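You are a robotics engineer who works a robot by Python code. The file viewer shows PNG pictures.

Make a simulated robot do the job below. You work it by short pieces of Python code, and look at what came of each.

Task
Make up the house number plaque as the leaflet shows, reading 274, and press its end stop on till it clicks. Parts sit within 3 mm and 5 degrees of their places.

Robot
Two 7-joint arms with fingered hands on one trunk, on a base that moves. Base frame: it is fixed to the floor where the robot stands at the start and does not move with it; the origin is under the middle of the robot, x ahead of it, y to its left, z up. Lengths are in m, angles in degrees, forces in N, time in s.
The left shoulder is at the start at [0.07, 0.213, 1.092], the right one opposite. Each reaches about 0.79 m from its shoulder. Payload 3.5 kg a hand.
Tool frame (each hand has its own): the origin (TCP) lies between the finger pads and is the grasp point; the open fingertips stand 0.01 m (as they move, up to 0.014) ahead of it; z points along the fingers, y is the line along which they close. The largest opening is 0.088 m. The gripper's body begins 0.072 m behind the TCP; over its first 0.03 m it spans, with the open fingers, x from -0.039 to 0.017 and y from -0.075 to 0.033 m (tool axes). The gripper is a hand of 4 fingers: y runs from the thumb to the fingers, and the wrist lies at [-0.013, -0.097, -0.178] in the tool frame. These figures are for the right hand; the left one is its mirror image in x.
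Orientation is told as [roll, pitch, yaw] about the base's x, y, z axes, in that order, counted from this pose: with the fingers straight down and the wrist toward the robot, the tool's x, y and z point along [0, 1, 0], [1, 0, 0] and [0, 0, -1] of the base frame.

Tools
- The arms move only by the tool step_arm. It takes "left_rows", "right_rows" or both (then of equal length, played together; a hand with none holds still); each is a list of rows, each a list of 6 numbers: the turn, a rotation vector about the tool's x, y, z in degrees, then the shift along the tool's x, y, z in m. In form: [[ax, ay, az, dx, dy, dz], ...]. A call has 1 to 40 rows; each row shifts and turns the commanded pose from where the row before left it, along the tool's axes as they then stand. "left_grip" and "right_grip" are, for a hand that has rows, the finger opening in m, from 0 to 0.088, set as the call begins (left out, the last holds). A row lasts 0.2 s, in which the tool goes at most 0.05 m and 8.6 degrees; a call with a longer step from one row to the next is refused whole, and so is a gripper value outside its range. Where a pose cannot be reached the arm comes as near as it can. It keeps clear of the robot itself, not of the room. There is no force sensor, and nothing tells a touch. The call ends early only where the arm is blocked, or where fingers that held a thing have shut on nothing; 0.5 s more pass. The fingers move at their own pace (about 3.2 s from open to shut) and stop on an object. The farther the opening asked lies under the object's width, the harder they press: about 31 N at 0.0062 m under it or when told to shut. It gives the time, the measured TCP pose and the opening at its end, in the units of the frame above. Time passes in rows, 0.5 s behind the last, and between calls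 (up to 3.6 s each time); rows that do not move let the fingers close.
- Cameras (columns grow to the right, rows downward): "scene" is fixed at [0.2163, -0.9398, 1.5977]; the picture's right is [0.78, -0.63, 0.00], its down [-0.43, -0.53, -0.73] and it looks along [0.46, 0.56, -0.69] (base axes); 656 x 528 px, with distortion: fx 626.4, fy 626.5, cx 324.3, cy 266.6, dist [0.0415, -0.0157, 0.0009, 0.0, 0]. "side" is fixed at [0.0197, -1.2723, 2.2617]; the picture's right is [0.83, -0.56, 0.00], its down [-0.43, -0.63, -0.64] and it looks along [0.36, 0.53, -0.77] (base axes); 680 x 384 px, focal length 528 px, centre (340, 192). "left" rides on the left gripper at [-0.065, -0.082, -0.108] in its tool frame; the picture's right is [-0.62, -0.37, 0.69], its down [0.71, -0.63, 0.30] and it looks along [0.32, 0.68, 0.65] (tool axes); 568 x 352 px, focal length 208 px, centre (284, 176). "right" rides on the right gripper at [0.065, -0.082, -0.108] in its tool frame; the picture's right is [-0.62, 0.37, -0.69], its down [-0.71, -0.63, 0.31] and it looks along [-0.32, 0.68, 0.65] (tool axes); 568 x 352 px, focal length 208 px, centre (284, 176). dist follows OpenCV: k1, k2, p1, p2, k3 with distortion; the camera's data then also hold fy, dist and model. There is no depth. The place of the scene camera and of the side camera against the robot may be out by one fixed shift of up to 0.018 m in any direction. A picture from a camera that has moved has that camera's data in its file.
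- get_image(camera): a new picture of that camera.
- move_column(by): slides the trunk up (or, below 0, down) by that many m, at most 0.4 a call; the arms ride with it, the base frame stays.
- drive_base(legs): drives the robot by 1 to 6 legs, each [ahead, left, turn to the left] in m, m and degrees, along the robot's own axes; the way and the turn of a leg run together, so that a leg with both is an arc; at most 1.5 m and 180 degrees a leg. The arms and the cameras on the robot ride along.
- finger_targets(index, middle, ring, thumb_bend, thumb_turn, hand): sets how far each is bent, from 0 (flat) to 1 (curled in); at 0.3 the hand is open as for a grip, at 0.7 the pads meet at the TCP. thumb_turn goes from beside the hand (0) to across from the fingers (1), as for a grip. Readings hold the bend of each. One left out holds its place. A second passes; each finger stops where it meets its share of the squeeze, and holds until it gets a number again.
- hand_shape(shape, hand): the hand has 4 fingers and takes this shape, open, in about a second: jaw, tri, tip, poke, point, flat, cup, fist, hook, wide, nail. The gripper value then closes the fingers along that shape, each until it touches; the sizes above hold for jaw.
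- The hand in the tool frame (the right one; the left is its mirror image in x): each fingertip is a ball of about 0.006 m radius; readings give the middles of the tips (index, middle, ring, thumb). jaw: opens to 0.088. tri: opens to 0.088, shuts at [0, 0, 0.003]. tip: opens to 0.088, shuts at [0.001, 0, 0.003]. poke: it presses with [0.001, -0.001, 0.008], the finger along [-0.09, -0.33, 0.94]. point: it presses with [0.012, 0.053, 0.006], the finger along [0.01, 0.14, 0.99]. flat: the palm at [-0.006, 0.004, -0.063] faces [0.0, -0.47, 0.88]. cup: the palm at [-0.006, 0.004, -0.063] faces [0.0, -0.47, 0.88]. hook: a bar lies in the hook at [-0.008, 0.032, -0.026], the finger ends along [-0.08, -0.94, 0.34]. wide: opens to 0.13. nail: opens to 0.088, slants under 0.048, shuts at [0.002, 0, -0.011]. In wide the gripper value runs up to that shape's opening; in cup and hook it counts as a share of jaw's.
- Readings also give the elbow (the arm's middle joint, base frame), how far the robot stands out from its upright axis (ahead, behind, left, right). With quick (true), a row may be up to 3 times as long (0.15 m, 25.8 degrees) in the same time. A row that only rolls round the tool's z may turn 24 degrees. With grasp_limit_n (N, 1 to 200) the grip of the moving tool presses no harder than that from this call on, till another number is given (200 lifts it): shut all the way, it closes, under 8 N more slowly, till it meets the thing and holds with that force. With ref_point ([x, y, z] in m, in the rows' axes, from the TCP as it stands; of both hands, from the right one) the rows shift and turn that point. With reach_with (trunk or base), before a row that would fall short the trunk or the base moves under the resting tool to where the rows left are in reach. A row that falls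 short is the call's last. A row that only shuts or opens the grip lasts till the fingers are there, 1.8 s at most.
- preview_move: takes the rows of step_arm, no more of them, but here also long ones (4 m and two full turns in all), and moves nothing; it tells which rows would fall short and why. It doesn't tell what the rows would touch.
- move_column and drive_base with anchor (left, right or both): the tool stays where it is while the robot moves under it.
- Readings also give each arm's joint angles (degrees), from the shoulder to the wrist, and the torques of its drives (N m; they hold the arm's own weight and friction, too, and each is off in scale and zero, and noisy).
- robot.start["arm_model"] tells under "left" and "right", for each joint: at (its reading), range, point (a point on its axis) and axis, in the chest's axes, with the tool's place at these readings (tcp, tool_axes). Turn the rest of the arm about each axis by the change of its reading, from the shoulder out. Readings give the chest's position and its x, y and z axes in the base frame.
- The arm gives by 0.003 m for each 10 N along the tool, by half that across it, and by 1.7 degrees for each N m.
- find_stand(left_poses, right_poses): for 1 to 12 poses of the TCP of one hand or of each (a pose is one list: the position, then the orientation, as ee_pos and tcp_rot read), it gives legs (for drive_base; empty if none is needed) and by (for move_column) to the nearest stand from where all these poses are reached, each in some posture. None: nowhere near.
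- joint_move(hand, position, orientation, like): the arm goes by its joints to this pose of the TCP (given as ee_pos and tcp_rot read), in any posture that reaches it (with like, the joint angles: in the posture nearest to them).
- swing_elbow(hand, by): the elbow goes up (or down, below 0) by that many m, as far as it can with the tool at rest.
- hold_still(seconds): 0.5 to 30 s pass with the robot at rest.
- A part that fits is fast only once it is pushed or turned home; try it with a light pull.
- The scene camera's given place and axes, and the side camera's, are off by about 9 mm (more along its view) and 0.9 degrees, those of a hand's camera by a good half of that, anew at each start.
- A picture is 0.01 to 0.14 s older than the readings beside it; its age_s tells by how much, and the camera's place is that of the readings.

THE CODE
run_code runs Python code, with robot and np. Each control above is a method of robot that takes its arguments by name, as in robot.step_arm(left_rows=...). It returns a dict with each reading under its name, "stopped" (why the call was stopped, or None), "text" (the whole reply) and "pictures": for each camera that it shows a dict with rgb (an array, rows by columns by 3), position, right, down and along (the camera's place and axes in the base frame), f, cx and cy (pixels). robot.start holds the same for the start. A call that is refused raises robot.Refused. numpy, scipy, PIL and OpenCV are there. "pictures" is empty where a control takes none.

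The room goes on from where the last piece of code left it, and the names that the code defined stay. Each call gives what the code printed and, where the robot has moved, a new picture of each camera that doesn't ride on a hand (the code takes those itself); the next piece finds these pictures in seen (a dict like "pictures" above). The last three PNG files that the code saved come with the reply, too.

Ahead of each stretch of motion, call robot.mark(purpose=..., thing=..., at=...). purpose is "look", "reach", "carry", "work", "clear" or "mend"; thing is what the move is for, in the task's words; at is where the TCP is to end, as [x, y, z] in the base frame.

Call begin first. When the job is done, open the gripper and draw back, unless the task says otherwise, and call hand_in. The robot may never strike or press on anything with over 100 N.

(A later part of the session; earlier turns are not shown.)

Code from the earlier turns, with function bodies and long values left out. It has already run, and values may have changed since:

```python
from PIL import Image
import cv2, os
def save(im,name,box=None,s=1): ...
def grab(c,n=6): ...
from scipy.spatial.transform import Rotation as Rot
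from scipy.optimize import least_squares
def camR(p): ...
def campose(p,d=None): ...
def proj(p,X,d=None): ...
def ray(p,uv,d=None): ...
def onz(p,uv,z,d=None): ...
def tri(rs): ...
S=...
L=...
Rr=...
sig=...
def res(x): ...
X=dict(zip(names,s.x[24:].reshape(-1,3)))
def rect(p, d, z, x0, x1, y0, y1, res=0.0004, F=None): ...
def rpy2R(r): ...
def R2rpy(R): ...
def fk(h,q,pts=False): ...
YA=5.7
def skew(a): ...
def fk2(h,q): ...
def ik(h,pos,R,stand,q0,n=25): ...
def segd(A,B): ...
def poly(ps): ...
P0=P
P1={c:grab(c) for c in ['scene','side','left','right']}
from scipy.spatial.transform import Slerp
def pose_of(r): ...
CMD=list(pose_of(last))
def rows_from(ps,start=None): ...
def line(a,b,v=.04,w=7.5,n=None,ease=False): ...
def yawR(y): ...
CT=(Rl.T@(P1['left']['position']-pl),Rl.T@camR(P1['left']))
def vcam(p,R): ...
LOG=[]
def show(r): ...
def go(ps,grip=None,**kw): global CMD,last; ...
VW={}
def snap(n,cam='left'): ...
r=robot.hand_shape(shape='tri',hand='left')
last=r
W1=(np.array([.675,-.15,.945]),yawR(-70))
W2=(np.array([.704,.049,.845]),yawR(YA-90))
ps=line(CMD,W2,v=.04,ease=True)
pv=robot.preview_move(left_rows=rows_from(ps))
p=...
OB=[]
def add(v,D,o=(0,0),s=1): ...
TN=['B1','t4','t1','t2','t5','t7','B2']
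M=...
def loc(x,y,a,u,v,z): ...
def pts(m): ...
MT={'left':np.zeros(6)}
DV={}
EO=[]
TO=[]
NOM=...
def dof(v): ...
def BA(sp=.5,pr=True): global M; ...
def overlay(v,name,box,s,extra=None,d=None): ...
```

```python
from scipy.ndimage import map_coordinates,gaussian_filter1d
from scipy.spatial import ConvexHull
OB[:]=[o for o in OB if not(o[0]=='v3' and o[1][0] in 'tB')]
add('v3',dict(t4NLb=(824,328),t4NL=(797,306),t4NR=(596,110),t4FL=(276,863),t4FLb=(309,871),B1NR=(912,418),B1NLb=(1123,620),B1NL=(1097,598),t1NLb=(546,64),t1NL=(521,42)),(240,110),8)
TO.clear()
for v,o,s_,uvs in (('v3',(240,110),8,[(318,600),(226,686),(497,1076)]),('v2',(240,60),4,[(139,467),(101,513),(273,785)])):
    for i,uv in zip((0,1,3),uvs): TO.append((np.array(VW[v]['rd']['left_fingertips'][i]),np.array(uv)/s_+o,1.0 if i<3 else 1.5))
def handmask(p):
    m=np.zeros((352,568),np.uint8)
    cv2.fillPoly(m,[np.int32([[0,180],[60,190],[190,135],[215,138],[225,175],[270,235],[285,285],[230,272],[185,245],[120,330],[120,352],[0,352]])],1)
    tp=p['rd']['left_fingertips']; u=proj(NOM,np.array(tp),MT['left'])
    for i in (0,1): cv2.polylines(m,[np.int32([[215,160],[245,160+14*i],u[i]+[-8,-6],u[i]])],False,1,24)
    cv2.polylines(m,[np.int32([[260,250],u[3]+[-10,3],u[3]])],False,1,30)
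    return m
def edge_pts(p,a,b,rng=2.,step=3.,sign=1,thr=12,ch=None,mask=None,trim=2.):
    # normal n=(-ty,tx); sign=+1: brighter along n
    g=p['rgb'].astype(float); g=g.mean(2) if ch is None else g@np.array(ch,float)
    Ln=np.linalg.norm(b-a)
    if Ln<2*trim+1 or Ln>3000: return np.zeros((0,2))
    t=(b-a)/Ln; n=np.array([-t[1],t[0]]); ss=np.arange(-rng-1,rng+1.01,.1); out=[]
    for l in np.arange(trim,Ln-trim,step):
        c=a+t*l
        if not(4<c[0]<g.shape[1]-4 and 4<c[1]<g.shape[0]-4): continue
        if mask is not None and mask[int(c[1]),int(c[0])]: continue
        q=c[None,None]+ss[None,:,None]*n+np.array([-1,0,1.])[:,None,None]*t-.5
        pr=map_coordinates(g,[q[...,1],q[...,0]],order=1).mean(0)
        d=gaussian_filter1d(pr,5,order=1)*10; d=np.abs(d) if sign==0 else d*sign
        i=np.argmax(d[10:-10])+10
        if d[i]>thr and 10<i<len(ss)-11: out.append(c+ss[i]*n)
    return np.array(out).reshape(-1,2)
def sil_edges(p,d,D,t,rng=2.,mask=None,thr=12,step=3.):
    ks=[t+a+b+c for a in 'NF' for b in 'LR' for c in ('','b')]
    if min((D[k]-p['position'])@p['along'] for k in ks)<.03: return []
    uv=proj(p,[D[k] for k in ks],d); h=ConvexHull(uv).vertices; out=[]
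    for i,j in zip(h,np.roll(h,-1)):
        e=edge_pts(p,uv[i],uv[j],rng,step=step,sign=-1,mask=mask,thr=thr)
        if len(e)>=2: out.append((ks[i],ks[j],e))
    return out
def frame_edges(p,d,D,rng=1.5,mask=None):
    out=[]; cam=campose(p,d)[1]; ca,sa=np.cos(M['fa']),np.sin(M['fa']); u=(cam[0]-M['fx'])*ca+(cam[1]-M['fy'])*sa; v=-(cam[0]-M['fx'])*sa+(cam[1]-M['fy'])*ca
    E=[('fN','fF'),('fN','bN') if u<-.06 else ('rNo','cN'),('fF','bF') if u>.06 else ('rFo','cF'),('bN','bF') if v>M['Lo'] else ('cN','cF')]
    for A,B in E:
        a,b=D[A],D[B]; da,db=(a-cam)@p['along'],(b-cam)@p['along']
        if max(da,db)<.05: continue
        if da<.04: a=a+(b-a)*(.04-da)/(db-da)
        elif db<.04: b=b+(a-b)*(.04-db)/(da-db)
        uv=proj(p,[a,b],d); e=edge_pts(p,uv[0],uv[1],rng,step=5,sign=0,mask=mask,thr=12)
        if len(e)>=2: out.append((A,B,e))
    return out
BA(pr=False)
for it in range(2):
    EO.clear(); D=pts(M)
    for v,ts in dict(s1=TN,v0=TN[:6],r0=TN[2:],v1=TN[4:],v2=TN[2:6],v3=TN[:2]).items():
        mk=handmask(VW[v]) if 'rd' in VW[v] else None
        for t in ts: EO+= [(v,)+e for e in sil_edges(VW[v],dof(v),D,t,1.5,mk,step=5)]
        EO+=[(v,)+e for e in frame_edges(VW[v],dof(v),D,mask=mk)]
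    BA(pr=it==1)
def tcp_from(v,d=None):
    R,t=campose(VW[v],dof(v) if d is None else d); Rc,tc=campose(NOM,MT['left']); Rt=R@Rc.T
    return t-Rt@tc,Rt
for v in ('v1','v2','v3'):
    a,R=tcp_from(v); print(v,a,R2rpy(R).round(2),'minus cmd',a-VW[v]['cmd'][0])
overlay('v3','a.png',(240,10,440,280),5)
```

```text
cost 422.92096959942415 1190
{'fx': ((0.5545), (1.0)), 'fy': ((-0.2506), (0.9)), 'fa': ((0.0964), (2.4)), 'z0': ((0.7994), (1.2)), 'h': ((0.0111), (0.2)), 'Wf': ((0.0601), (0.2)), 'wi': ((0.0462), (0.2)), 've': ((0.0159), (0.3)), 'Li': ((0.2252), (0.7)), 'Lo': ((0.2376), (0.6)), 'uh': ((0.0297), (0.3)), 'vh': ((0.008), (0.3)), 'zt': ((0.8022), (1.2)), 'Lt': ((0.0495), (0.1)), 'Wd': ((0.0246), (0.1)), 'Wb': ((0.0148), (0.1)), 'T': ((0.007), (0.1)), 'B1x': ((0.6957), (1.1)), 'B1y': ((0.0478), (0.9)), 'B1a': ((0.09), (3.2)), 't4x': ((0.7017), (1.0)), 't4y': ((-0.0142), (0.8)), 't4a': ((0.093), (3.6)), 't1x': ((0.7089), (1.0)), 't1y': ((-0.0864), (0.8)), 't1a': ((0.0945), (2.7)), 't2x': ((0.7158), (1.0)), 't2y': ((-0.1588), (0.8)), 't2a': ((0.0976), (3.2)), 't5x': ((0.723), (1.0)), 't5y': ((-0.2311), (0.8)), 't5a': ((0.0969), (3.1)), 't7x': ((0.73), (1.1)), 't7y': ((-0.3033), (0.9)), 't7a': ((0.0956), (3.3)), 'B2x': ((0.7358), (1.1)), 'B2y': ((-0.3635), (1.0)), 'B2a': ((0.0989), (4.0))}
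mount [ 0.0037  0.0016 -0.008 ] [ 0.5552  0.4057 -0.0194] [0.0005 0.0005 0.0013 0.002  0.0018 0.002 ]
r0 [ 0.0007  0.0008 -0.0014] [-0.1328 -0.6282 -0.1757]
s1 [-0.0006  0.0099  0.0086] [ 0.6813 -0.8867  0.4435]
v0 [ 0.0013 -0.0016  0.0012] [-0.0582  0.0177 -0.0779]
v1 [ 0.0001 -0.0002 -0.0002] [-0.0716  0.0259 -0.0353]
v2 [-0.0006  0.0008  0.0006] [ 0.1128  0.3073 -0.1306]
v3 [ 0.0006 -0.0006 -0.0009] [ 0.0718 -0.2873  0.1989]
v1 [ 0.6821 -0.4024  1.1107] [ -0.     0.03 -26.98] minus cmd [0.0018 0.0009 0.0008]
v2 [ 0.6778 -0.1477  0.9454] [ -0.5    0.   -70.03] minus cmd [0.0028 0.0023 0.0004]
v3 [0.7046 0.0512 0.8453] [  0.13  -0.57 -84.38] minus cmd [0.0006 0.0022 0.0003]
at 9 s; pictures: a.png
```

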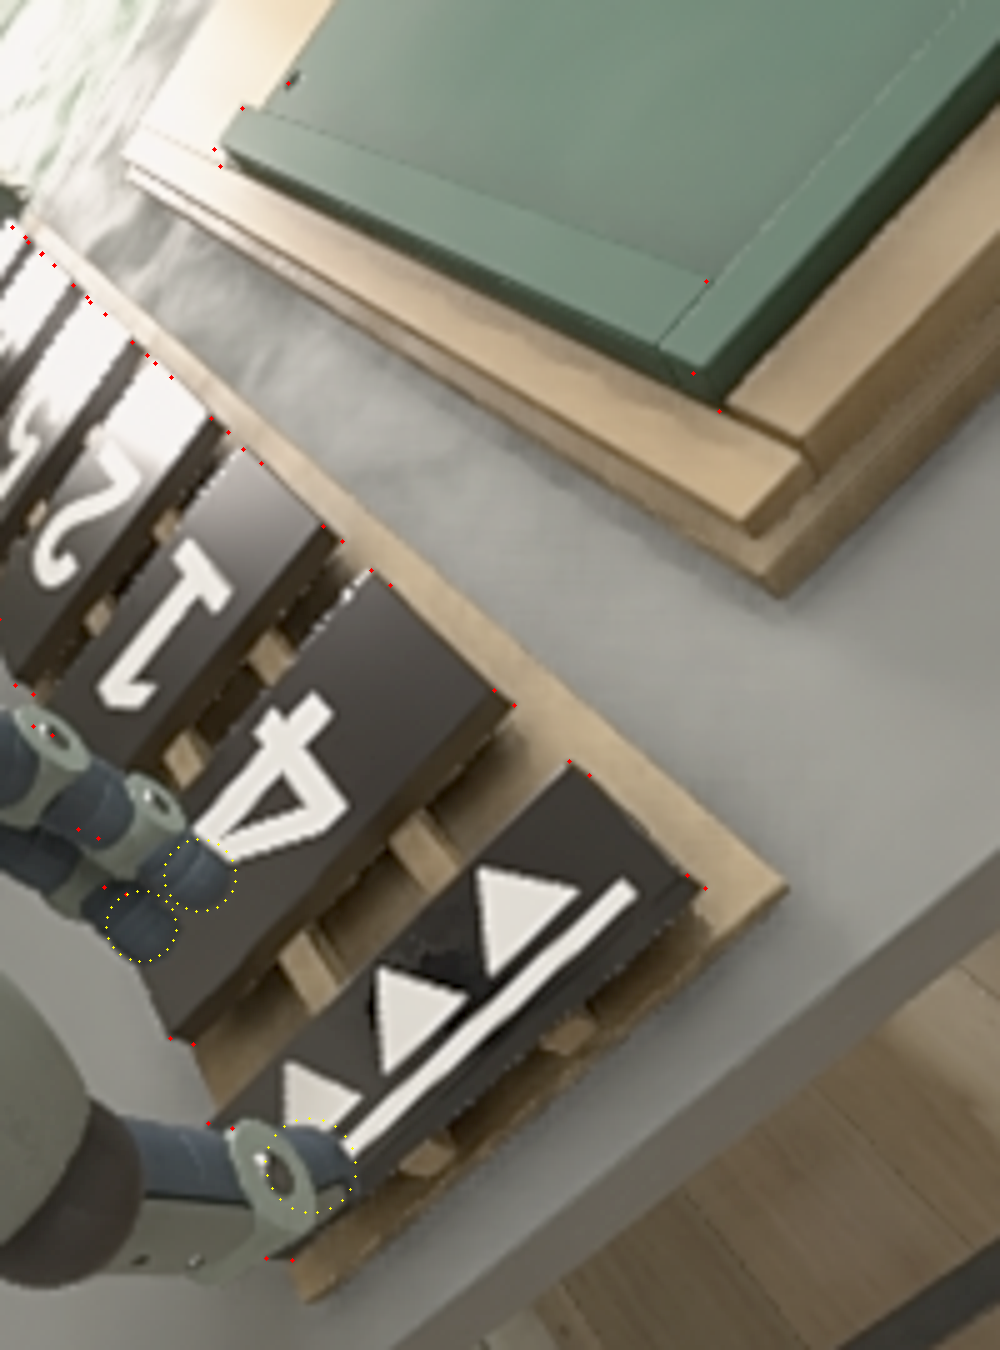

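```python
def scene_tips(sv,v,s=12,half=30,pose=None,extra=None):
    a,R=pose or tcp_from(v); p=VW[sv]; d=dof('s1'); c=proj(p,a,d).astype(int); box=(c[0]-half,c[1]-half,c[0]+half,c[1]+half)
    I=np.array(Image.fromarray(p['rgb']).crop(box).resize((2*half*s,2*half*s),Image.BICUBIC)); I=(255*(I/255.)**.7).astype(np.uint8)
    for i in (0,1,3):
        w=a+R@np.array(VW[v]['rd']['left_fingertips'][i])
        for th in np.arange(0,6.28,.3):
            uv=proj(p,w+.006*(np.cos(th)*p['right']+np.sin(th)*p['down']),d); cv2.circle(I,tuple(int(x) for x in (uv-box[:2])*s),1,(255,0,0),-1)
    for w in (extra if extra is not None else []): cv2.circle(I,tuple(int(x) for x in (proj(p,w,d)-box[:2])*s),2,(255,255,0),-1)
    return I
save(np.hstack([scene_tips('s2','v2'),scene_tips('s3','v3')]),'a.png')
```

```text
at 9 s; pictures: a.png
```

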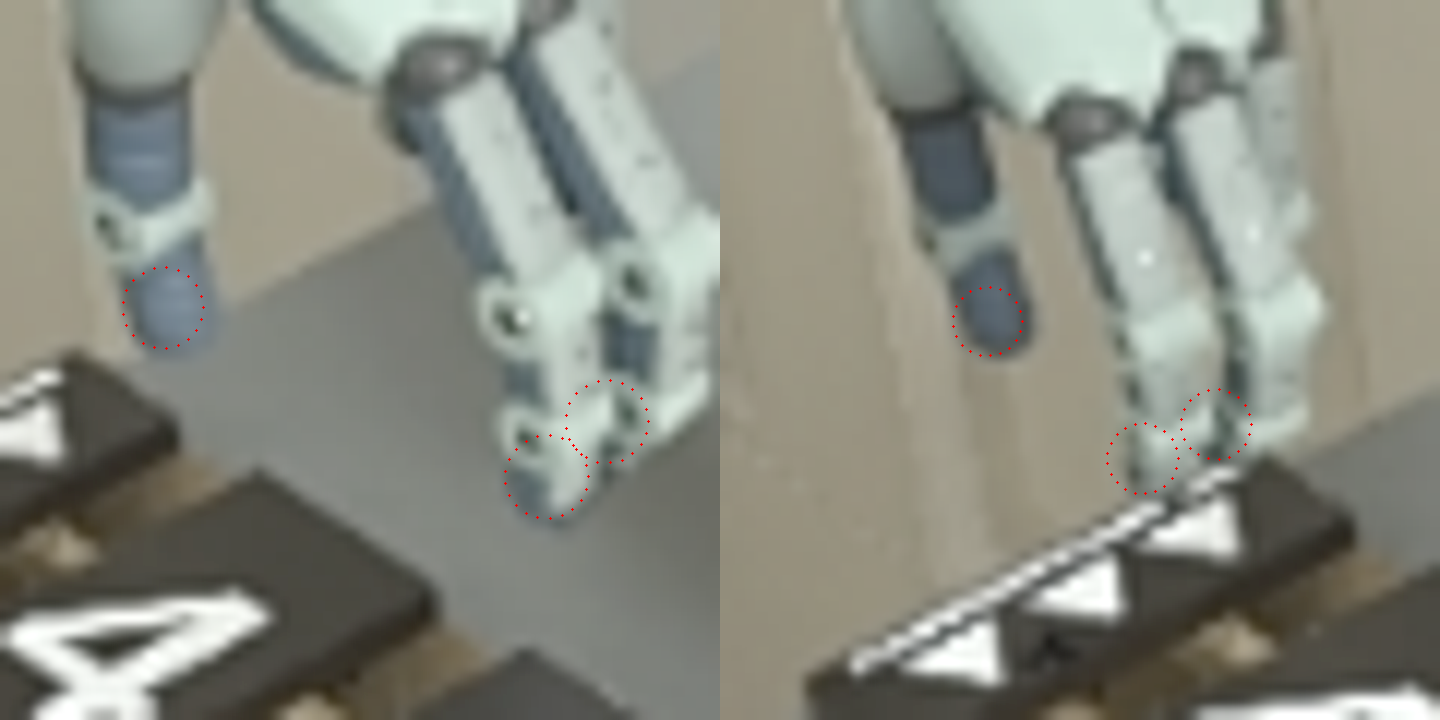

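```python
SO=[]
def addSO(v,i,xy,s=12,half=30):
    a,R=tcp_from(v); c=proj(VW['s1'],a,dof('s1')).astype(int); SO.append((v,np.array(VW[v]['rd']['left_fingertips'][i]),np.array(xy)/s+c-half))
addSO('v2',3,(170,310)); addSO('v3',3,(277,324)); addSO('v2',0,(551,480))
def BA(sp=.5,pr=True):
    global M
    vs=sorted({o[0] for o in OB}|{o[0] for o in EO}); ks=list(M); m0=np.array([M[k] for k in ks])
    sg={v:np.array([.001]*3+[np.radians(.15)]*3 if v[0]=='v' else [.004]*3+[np.radians(.35)]*3 if v[0]=='r' else sig['scene']) for v in vs}
    for v in ('v0',): sg[v]=np.array([.002]*3+[np.radians(.2)]*3)
    by={v:([o[1] for o in OB if o[0]==v],np.array([o[2] for o in OB if o[0]==v])) for v in vs}
    eb={}
    for v in vs:
        e=[o for o in EO if o[0]==v]
        if e: eb[v]=([o[1] for o in e],[o[2] for o in e],np.concatenate([[i]*len(o[3]) for i,o in enumerate(e)]),np.vstack([o[3] for o in e]))
    def un(x): return dict(zip(ks,x)),x[len(ks):len(ks)+6],{v:x[len(ks)+6+6*i:][:6] for i,v in enumerate(vs)}
    def f(x):
        m,mt,dv=un(x); D=pts(m); r=[]
        dd={v:dv[v]+(mt if v[0]=='v' else 0) for v in vs}
        for v in vs:
            if by[v][0]: r.append(((proj(VW[v],[D[k] for k in by[v][0]],dd[v])-by[v][1])/sp).ravel())
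        for v,(A,B,ix,uv) in eb.items():
            a=proj(VW[v],[D[k] for k in A],dd[v]); b=proj(VW[v],[D[k] for k in B],dd[v]); t=(b-a)/np.linalg.norm(b-a,axis=1)[:,None]
            w=uv-a[ix]; r.append((w[:,1]*t[ix,0]-w[:,0]*t[ix,1])/.45)
        for xyz,uv,s_ in TO: r.append((proj(NOM,xyz,mt)-uv)/s_)
        Rc,tc=campose(NOM,mt)
        for v,xyz,uv in SO:
            R,t=campose(VW[v],dd[v]); r.append((proj(VW['s1'],t+R@Rc.T@(xyz-tc),dd['s1'])-uv)/.3)
        r=np.concatenate(r); r=np.sign(r)*np.sqrt(8*(np.sqrt(1+r*r/4)-1))
        return np.concatenate([r]+[dv[v]/sg[v] for v in vs]+[mt/np.array([.004,.004,.007]+[np.radians(.4)]*3),(x[:len(ks)]-m0)/.05])
    s=least_squares(f,np.r_[m0,MT['left'],np.concatenate([DV.get(v,np.zeros(6)) for v in vs])],x_scale=.001)
    M,MT['left'],dv=un(s.x); DV.update(dv); sd=np.sqrt(np.diag(np.linalg.inv(s.jac.T@s.jac)))
    if pr:
        print('cost',s.cost,len(s.fun)-len(s.x)); print(' '.join('%s=%.4f'%(k,M[k]) for k in ks))
        print('mount',MT['left'][:3],np.degrees(MT['left'][3:]),sd[len(ks):len(ks)+6])
        for v in vs: print(v,DV[v][:3],np.degrees(DV[v][3:]))
BA()
a,R=tcp_from('v3'); OFF=a-CMD[0]; print(OFF)
G=(np.array([M['B1x'],M['B1y'],M['zt']+.0022])-OFF,yawR(np.degrees(M['B1a'])-90))
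robot.mark(purpose='reach',thing='first border tile',at=[float(x) for x in G[0]+OFF])
go(line(CMD,G,n=5,ease=True))
p=snap('v4'); VW['s4']=grab('scene')
overlay('v4','a.png',(240,90,420,270),7)
```

```text
cost 294.09998717297736 1196
fx=0.5537 fy=-0.2505 fa=0.0968 z0=0.7998 h=0.0110 Wf=0.0601 wi=0.0462 ve=0.0159 Li=0.2254 Lo=0.2379 uh=0.0298 vh=0.0080 zt=0.8026 Lt=0.0495 Wd=0.0246 Wb=0.0147 T=0.0072 B1x=0.6950 B1y=0.0482 B1a=0.0923 t4x=0.7010 t4y=-0.0138 t4a=0.0954 t1x=0.7083 t1y=-0.0861 t1a=0.0954 t2x=0.7153 t2y=-0.1586 t2a=0.0979 t5x=0.7225 t5y=-0.2309 t5a=0.0966 t7x=0.7295 t7y=-0.3032 t7a=0.0948 B2x=0.7353 B2y=-0.3636 B2a=0.0982
mount [ 0.004   0.0014 -0.0091] [ 0.5383  0.3929 -0.0325] [0.0005 0.0005 0.0006 0.0022 0.0021 0.0022]
r0 [ 0.0007  0.0013 -0.0027] [-0.1106 -0.6004 -0.1863]
s1 [-0.0004  0.0093  0.006 ] [ 0.654  -0.9186  0.4359]
v0 [ 0.0008 -0.0008  0.0008] [-0.0661 -0.0303 -0.0662]
v1 [ 0.     -0.0001 -0.0001] [-0.037   0.0338  0.0228]
v2 [-0.0006  0.0006  0.0006] [ 0.1035  0.2658 -0.1281]
v3 [ 0.0004 -0.0006 -0.0007] [ 0.0936 -0.214   0.1717]
[0.0007 0.002  0.0001]
t 10.3 stopped None pos [0.6945, 0.0473, 0.8039] rot [0.1, 0.0, -84.9] open 0.041 | cmd [0.6944 0.0462 0.8046] [  0.     0.   -84.71]
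  tips [[-0.0071, 0.0256, 0.0037], [0.0072, 0.0259, 0.0026], [0.0216, -0.0055, -0.0458], [-0.0007, -0.0269, 0.0034]] bend [0.51, 0.52, 0.95, 0.52, 1.0]
  q [143.1, 57.6, -38.9, 82.1, -35.4, -48.4, -97.6] tau [7.54, -10.89, 1.34, -2.63, -0.84, -0.09, 0.03] chest [0.143, -0.2479, 1.0919]
cam in cmd [-0.0641 -0.0835 -0.1086] in read [-0.0645 -0.0822 -0.1094] rot vs cmd [-0.13  0.04  0.03]
at 10 s; pictures: scene, side, a.png
```

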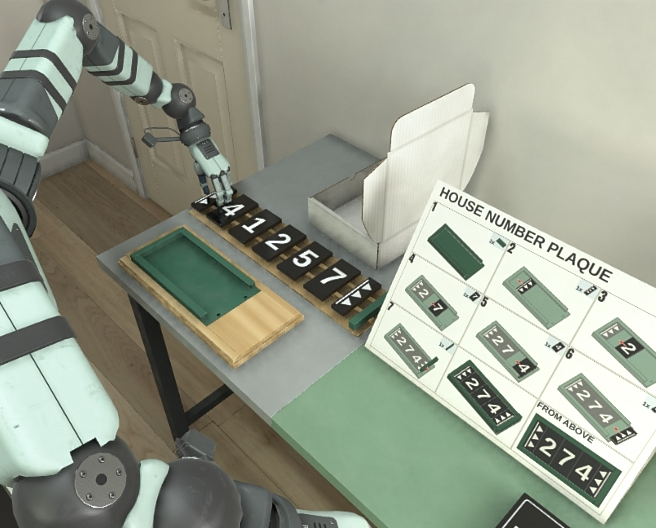

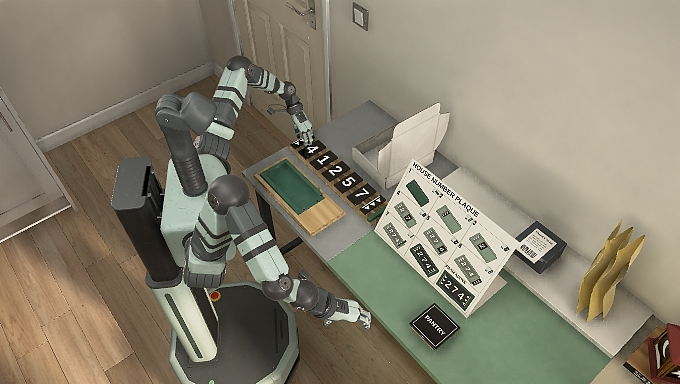

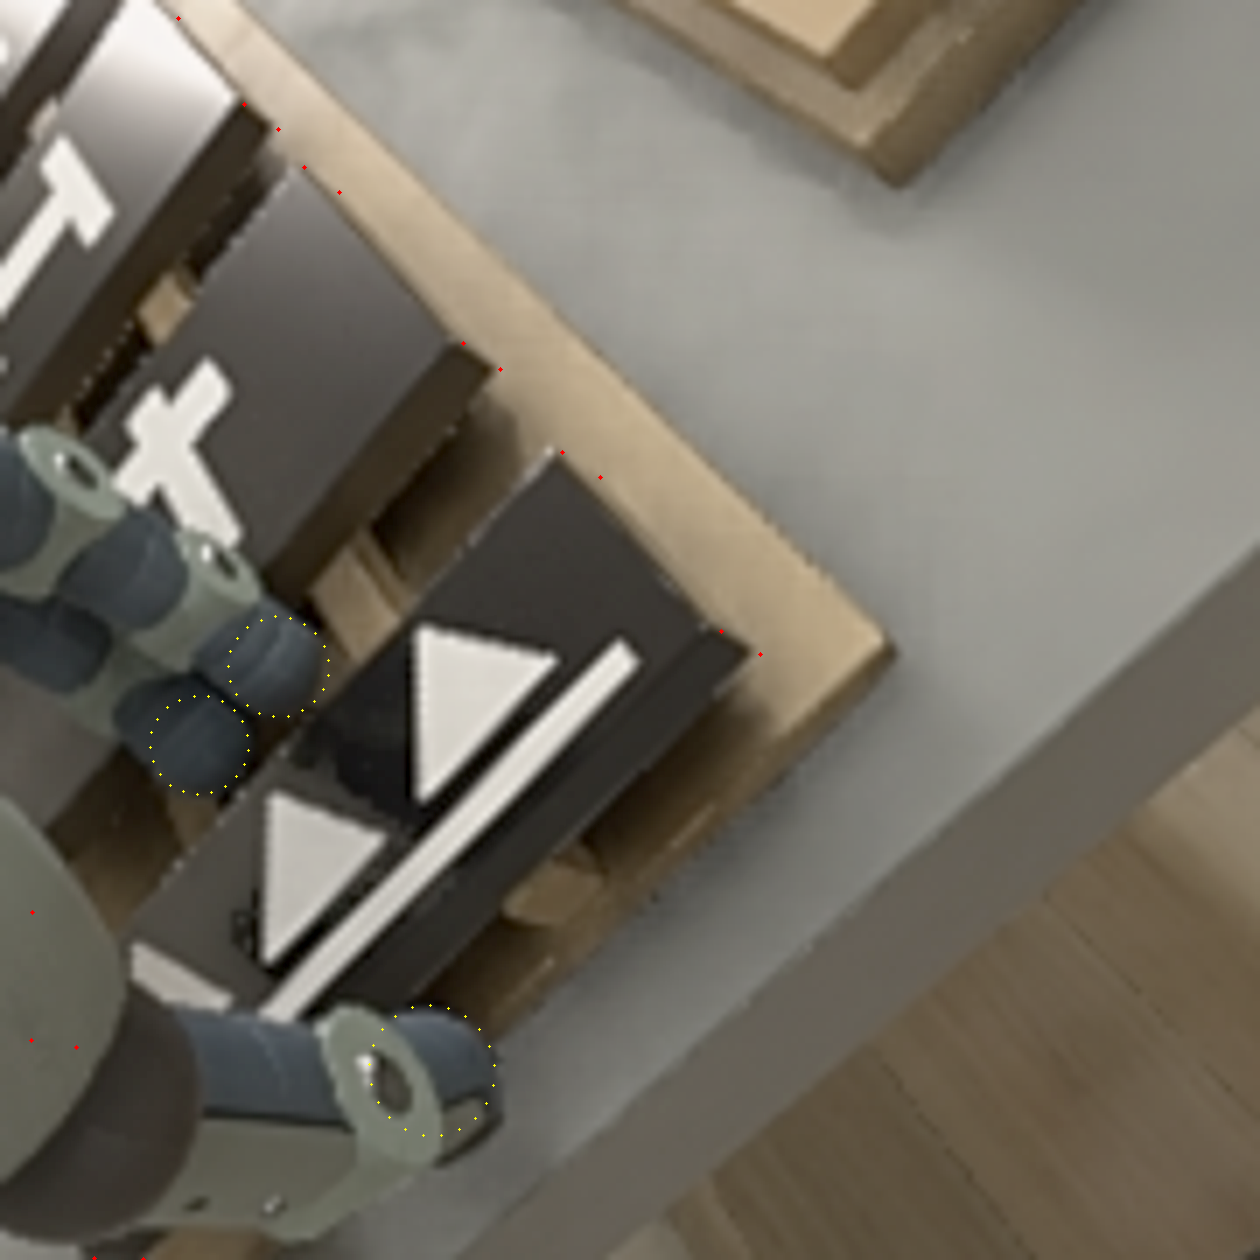

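```python
from scipy.ndimage import distance_transform_edt,gaussian_filter
TP={}; TR=.0001
def mk_template(t,vs):
    acc=[]
    w=M['Wb'] if t[0]=='B' else M['Wd']
    for v in vs:
        im=rect(VW[v],dof(v),M['zt'],-.05,.05,-.03,.03,TR,(M[t+'x'],M[t+'y'],np.degrees(M[t+'a']))).astype(float).min(2)
        m=np.zeros(im.shape,bool); k=int((.03-w+.0012)/TR); e=40 if t[0]=='B' else 200; m[e:-e,k:-k]=1
        lo,hi=np.percentile(im[m],20),np.percentile(im[m],88); acc.append(np.where(m,(im-lo)/(hi-lo),0))
    b=np.mean(acc,0)>.5
    TP[t]=gaussian_filter((distance_transform_edt(~b)-distance_transform_edt(b))*TR,1.5); return b
bs=[mk_template('B1',['v3']),mk_template('t4',['v3']),mk_template('t1',['v2']),mk_template('t2',['v2']),mk_template('t5',['v2']),mk_template('t7',['v2','v1'])]
TP['B2']=TP['B1']
save((np.hstack(bs)*255).astype(np.uint8),'t.png',None,.4)
def tpose(t): return np.array([M[t+'x'],M[t+'y'],M['zt']]),Rot.from_euler('z',M[t+'a']).as_matrix()
def tcontour(t,step=12):
    b=(TP[t]<0).astype(np.uint8); cs,_=cv2.findContours(b,cv2.RETR_LIST,cv2.CHAIN_APPROX_NONE)
    c=np.vstack([c[::step,0] for c in cs if len(c)>60]); gy,gx=np.gradient(gaussian_filter(TP[t],4))
    n=np.stack([-gy[c[:,1],c[:,0]],-gx[c[:,1],c[:,0]],0*c[:,0]],1); ok=np.linalg.norm(n,axis=1)>.9*TR; n/=np.linalg.norm(n,axis=1)[:,None]
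    q=np.stack([.05-(c[:,1]+.5)*TR,.03-(c[:,0]+.5)*TR,0*c[:,0]],1)+n*TR/2
    return q[ok],n[ok]
TC={t:tcontour(t) for t in TP}
def tbox(t):
    w=M['Wb'] if t[0]=='B' else M['Wd']
    return {t+a+b+c:np.array([sa*M['Lt'],sb*w,-M['T']*(c=='b')]) for a,sa in (('N',-1),('F',1)) for b,sb in (('L',1),('R',-1)) for c in ('','b')}
# measurements: (local xyz, measured uv, image normal)
def meas_tile(v,d,t,pose,rng=2.,mask=None,sil=True,pat=True):
    p=VW[v]; a,R=pose; Q=[];U=[];N=[]
    if pat and t in TC:
        q,n=TC[t]; st=1 if v[0]=='v' else 2; q=q[::st];n=n[::st]
        tg=np.cross([0,0,1],n); uv=proj(p,q@R.T+a,d); t2=proj(p,(q+tg*1e-4)@R.T+a,d)-uv; n2=proj(p,(q+n*1e-4)@R.T+a,d)-uv
        m=np.stack([-t2[:,1],t2[:,0]],1); m/=np.linalg.norm(m,axis=1)[:,None]; m*=np.sign((m*n2).sum(1))[:,None]
        g=p['rgb'].astype(float).min(2); ss=np.arange(-rng-1,rng+1.01,.1)
        for qi,ui,mi in zip(q,uv,m):
            if not(4<ui[0]<g.shape[1]-4 and 4<ui[1]<g.shape[0]-4): continue
            if mask is not None and mask[int(ui[1]),int(ui[0])]: continue
            w=ui+ss[:,None]*mi-.5; pr=map_coordinates(g,[w[:,1],w[:,0]],order=1); dd=-gaussian_filter1d(pr,5,order=1)*10
            i=np.argmax(dd[10:-10])+10
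            if dd[i]>40 and 10<i<len(ss)-11: Q.append(qi);U.append(ui+ss[i]*mi);N.append(mi)
    if sil:
        B=tbox(t); D={k:R@x+a for k,x in B.items()}
        for A,Bk,e in sil_edges(p,d,D,t,rng,mask,step=2.):
            line_meas(p,d,B[A],B[Bk],D[A],D[Bk],e,Q,U,N)
    return np.array(Q).reshape(-1,3),np.array(U).reshape(-1,2),np.array(N).reshape(-1,2)
def line_meas(p,d,la,lb,wa,wb,e,Q,U,N):
    s=np.linspace(0,1,400)[:,None]; W=wa*(1-s)+wb*s; ok=(W-p['position'])@p['along']>.03; s=s[ok]; uv=proj(p,W[ok],d); t=uv[-1]-uv[0]; t/=np.linalg.norm(t)
    for u in e:
        k=s[np.argmin(np.linalg.norm(uv-u,axis=1))]; Q.append(la*(1-k)+lb*k);U.append(u);N.append([-t[1],t[0]])
def meas_frame(v,d,rng=2.,mask=None):
    p=VW[v]; D=pts(M); Q=[];U=[];N=[]
    for A,B,e in frame_edges(p,d,D,rng,mask): line_meas(p,d,D[A],D[B],D[A],D[B],e,Q,U,N)
    return np.array(Q).reshape(-1,3),np.array(U).reshape(-1,2),np.array(N).reshape(-1,2)
def rob(r): return np.sign(r)*np.sqrt(4*np.log1p(r*r/4))
def localize(v,tiles={},frame=True,mask=None,pp=[],rngs=(3,2,1.2),spos=.001,srot=.2):
    mask=handmask(VW[v]) if mask is None else mask; x=DV.get(v,np.zeros(6))
    for rng in rngs:
        ms=[]
        for t,po in tiles.items():
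            Q,U,N=meas_tile(v,x+MT['left'],t,po,rng,mask); ms.append((Q@po[1].T+po[0],U,N))
        if frame: ms.append(meas_frame(v,x+MT['left'],rng,mask))
        for w,uv in pp: ms+= [(np.array([w,w]),np.array([uv,uv]),np.eye(2))]*6
        Q,U,N=[np.vstack(a) for a in zip(*ms)]
        e=lambda x:((proj(VW[v],Q,x+MT['left'])-U)*N).sum(1)
        x=least_squares(lambda x:np.r_[rob(e(x)/.4)*.5,x/np.array([spos]*3+[np.radians(srot)]*3)],x,x_scale=.001).x
    DV[v]=x; a,R=tcp_from(v); VW[v]['U']=U
    print(v,'n',len(Q),'med err %.2f'%np.median(abs(e(x))),'d',x[:3],np.degrees(x[3:]).round(2),'tcp',a,R2rpy(R).round(2),'minus cmd',a-VW[v]['cmd'][0])
    return a,R
a,R=localize('v4',{t:tpose(t) for t in ('B1','t4','t1')})
print('tile in tool',R.T@(tpose('B1')[0]-a))
save(scene_tips('s4','v4'),'a.png')
```

```text
v4 n 492 med err 0.24 d [ 0.0013 -0.0016  0.0001] [-0.56 -0.1   0.15] tcp [0.6944 0.0479 0.8049] [  0.42   0.2  -84.42] minus cmd [0.     0.0017 0.0003]
tile in tool [ 0.0007 -0.0002  0.0024]
at 10 s; pictures: t.png, a.png
```

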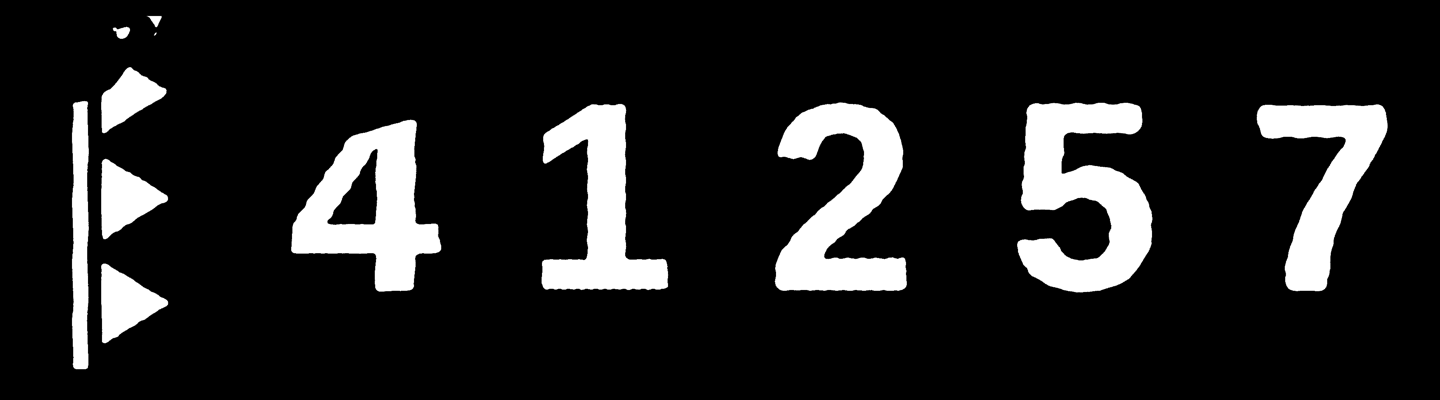

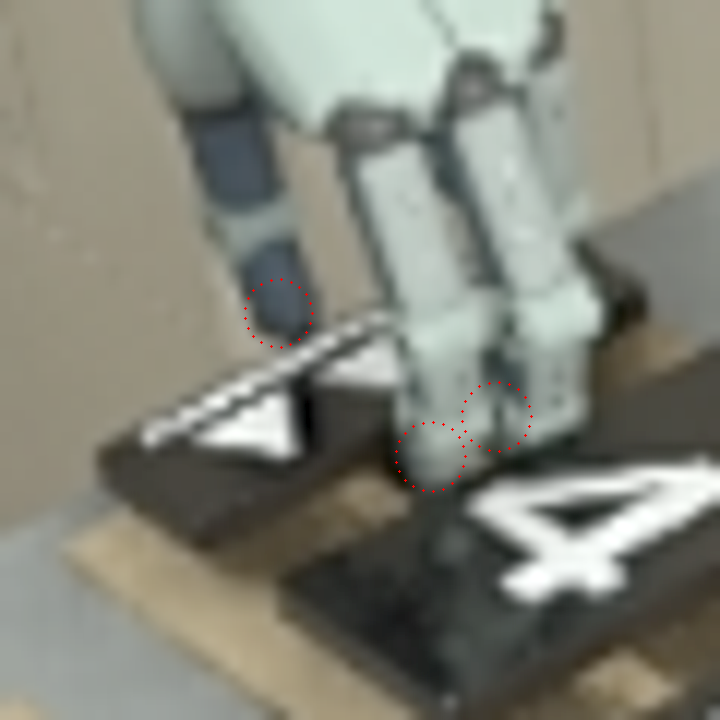

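```python
TP['B1'][:500]=TP['B1'][500:][::-1]; TP['B2']=TP['B1']
t4a=TP['t4'].copy(); mk_template('t4',['v0']); TP['t4'][420:]=t4a[420:]
TC={t:tcontour(t) for t in TP}
tgt=(CMD[0]+[.0005,0,-.0007],CMD[1])
go([tgt]*5,grip=0,grasp_limit_n=8)
def fit_tile(t,views,pose,rngs=(3,2,1.2),flat=None,masks={},sp=.004,sr=4,pr=True):
    a0,R0_=pose; x=np.zeros(6); po=lambda x:(a0+x[:3],Rot.from_rotvec(x[3:]).as_matrix()@R0_)
    dd={v:dof('s1' if v[0]=='s' else v) for v in views}
    mk={v:masks.get(v,handmask(VW[v]) if v[0]=='v' else None) for v in views}
    for rng in rngs:
        ms={v:meas_tile(v,dd[v],t,po(x),rng if v[0]=='v' else min(rng,1.5),mk[v]) for v in views if v[0]=='v' or rng<2.5 or len(views)==1}
        def e(x):
            a,R=po(x); return np.concatenate([((proj(VW[v],Q@R.T+a,dd[v])-U)*N).sum(1) for v,(Q,U,N) in ms.items()])
        def f(x):
            a,R=po(x); r=[rob(e(x)/(.4 if rng<2.5 else 1.5))*.5,x/np.array([sp]*3+[np.radians(sr)]*3)]
            if flat is not None: r.append(np.r_[(a[2]-flat)/.0001,R[2,:2]/.001])
            return np.concatenate(r)
        s=least_squares(f,x,x_scale=.001); x=s.x
    sd=np.sqrt(np.diag(np.linalg.inv(s.jac.T@s.jac)))
    if pr: print(t,'n',{v:len(m[0]) for v,m in ms.items()},'med err %.2f'%np.median(abs(e(x))),'sd',sd[:3],np.degrees(sd[3:]).round(2),'pos',po(x)[0],'rpy',Rot.from_matrix(po(x)[1]).as_euler('xyz',degrees=True).round(2))
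    return po(x)
def tile_pts(t,pose):
    q=np.vstack(([TC[t][0][::2]] if t in TC else [])+[np.array(list(tbox(t).values()))]); return dict(enumerate(q@pose[1].T+pose[0]))
snap('v5'); DV['v5']=DV['v4'].copy()
a,R=localize('v5',{t:tpose(t) for t in ('t4','t1')})
po=fit_tile('B1',['v5'],tpose('B1')); print('in tool',R.T@(po[0]-a))
overlay('v5','a.png',(240,110,400,270),7,tile_pts('B1',po))
```

```text
t 12.4 stopped None pos [0.6957, 0.0483, 0.8016] rot [0.1, 0.0, -84.9] open 0.025 | cmd [0.6949 0.0462 0.8039] [  0.     0.   -84.71]
  tips [[-0.0069, 0.0181, 0.0036], [0.0067, 0.018, 0.0037], [0.0206, -0.0056, -0.0524], [-0.0006, -0.0201, 0.0022]] bend [0.58, 0.59, 1.0, 0.58, 1.0]
  q [142.8, 57.7, -38.6, 82.0, -35.3, -48.4, -97.6] tau [7.06, -10.37, 1.42, -3.17, -0.68, -0.14, 0.06] chest [0.1431, -0.2482, 1.0918]
cam in cmd [-0.0635 -0.0832 -0.1074] in read [-0.0646 -0.081  -0.1098] rot vs cmd [-0.2   0.09  0.02]
v5 n 286 med err 0.30 d [ 0.0011  0.     -0.0023] [-0.07  0.1  -0.11] tcp [0.6948 0.0493 0.8042] [ -0.03  -0.12 -84.64] minus cmd [-0.0001  0.0031  0.0003]
B1 n {'v5': 171} med err 0.19 sd [0.0002 0.0004 0.0005] [0.74 0.73 0.54] pos [0.6951 0.0492 0.8026] rpy [ 1.09 -1.77  6.62]
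in tool [0.0003 0.0001 0.0016]
at 12 s; pictures: scene, side, a.png
```

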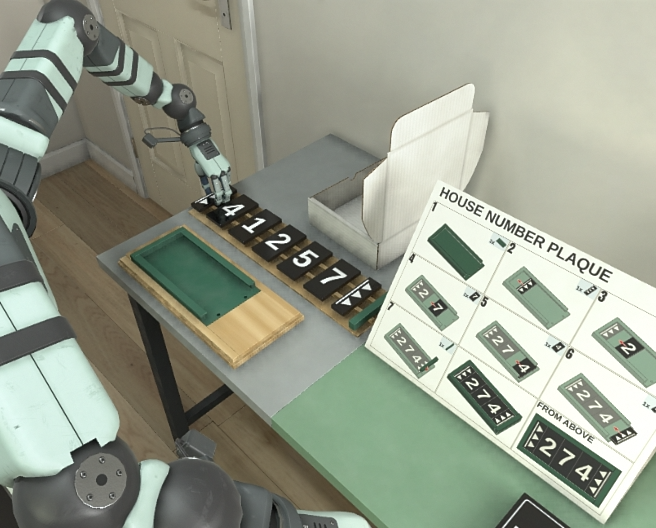

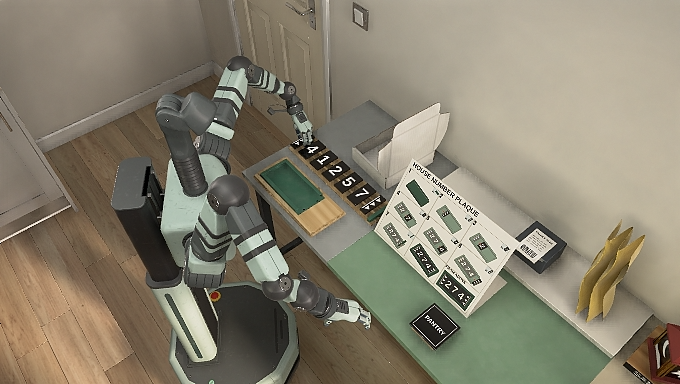

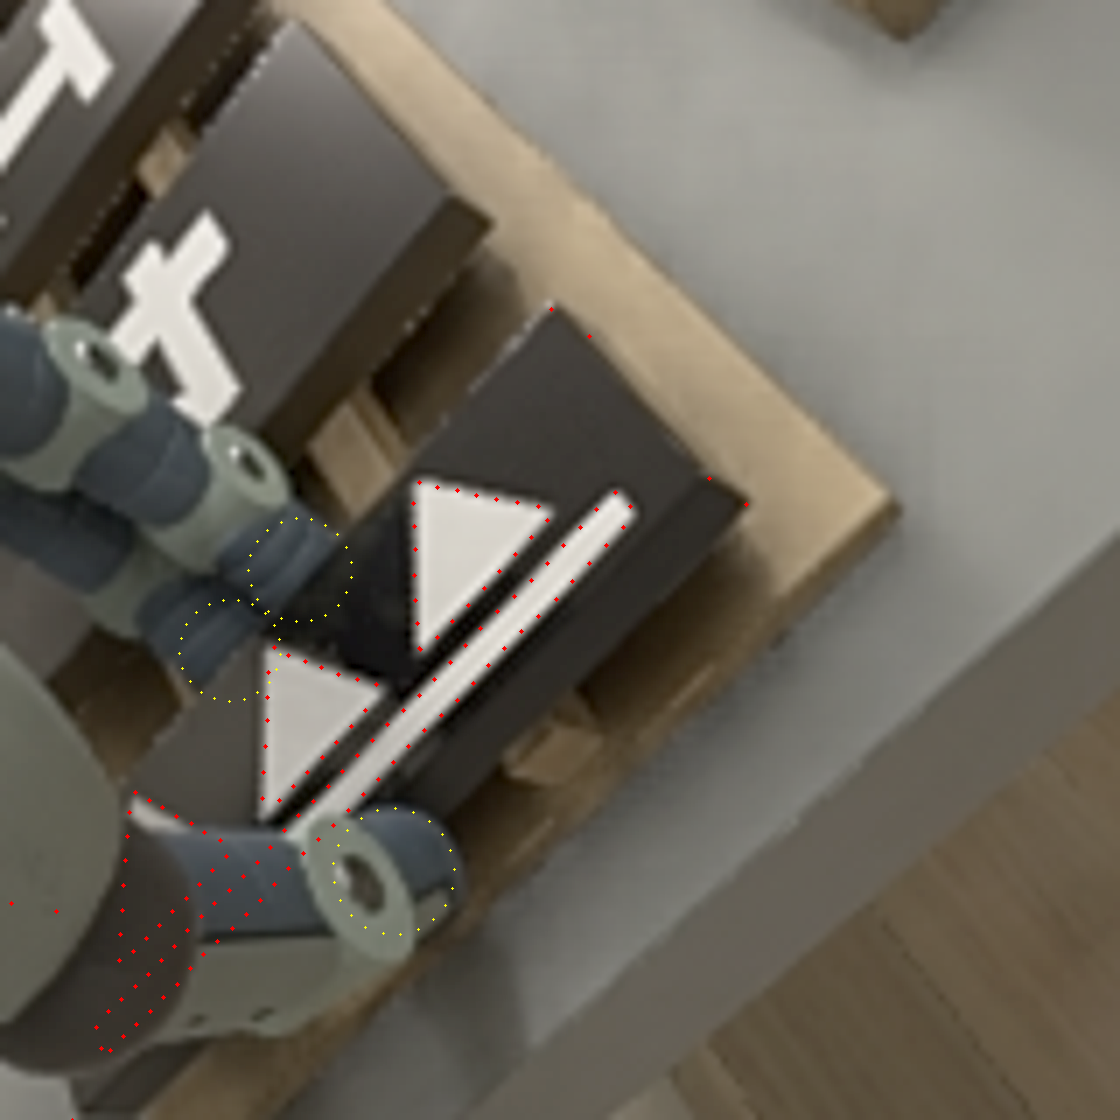

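```python
def FP(u,v,z): return loc(M['fx'],M['fy'],M['fa'],u,v,M['z0']+z)
def toF(w): return Rot.from_euler('z',-M['fa']).apply(np.array(w)-[M['fx'],M['fy'],M['z0']])
FY=np.degrees(M['fa'])
def arc(a,b,h0,h1,v=.035,w=7.,n=None,r0=.1,r1=.9):
    # cubic Bezier: leaves a upward, arrives at b from above
    p0,p3=np.array(a[0]),np.array(b[0]); p1=p0+[0,0,h0]; p2=p3+[0,0,h1]
    s=np.linspace(0,1,400)[:,None]; C=(1-s)**3*p0+3*s*(1-s)**2*p1+3*s*s*(1-s)*p2+s**3*p3
    l=np.r_[0,np.cumsum(np.linalg.norm(np.diff(C,axis=0),axis=1))]
    ang=np.degrees(Rot.from_matrix(a[1].T@b[1]).magnitude())
    n=n or int(np.ceil(1.35*max(l[-1]/v,ang/w/(r1-r0))))
    u=np.arange(1,n+1)/n; u=.3*u+.7*(3*u*u-2*u**3); sl=Slerp([0,1],Rot.from_matrix([a[1],b[1]]))
    return [(np.array([np.interp(x*l[-1],l,C[:,k]) for k in range(3)]),sl(np.clip((x-r0)/(r1-r0),0,1)).as_matrix()) for x in u]
def up(a,dz): return (np.array(a[0])+[0,0,dz],a[1])
def pgo(ps,**kw):
    pv=robot.preview_move(left_rows=rows_from(ps))
    if 'every row' not in pv['text']: print(pv['text']); raise RuntimeError('not in reach')
    return go(ps,**kw)
OFF=np.array([.0005,.0022,.0003])
H=(FP(0,-.004,.022)-OFF,yawR(FY-90))
robot.mark(purpose='carry',thing='first border tile',at=[float(x) for x in FP(0,-.002,.0105)])
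l=[up(CMD,.005),up(CMD,.013)]
pgo(l+arc(l[-1],H,.05,.04,v=.04))
snap('v6'); VW['s6']=grab('scene')
overlay('v6','a.png',(200,40,568,352),4)
save(VW['s6']['rgb'],'s.png',(160,240,290,360),9)
```

```text
t 15.7 stopped None pos [0.5544, -0.2559, 0.8224] rot [-0.3, -0.4, -84.7] open 0.0244 | cmd [ 0.5536 -0.2567  0.8215] [  0.     0.   -84.45]
  tips [[-0.0069, 0.0181, 0.0036], [0.0075, 0.0179, 0.0028], [0.0205, -0.0048, -0.0544], [-0.001, -0.02, 0.0034]] bend [0.59, 0.59, 1.0, 0.58, 1.0]
  q [139.1, 22.6, -10.8, 134.6, -27.6, 5.1, -82.4] tau [10.19, -3.18, 1.47, -1.0, -1.07, 0.07, 0.08] chest [0.1432, -0.25, 1.092]
cam in cmd [-0.0628 -0.0833 -0.1095] in read [-0.0646 -0.0816 -0.1088] rot vs cmd [-0.33 -0.24  0.22]
at 16 s; pictures: scene, side, a.png, s.png
```

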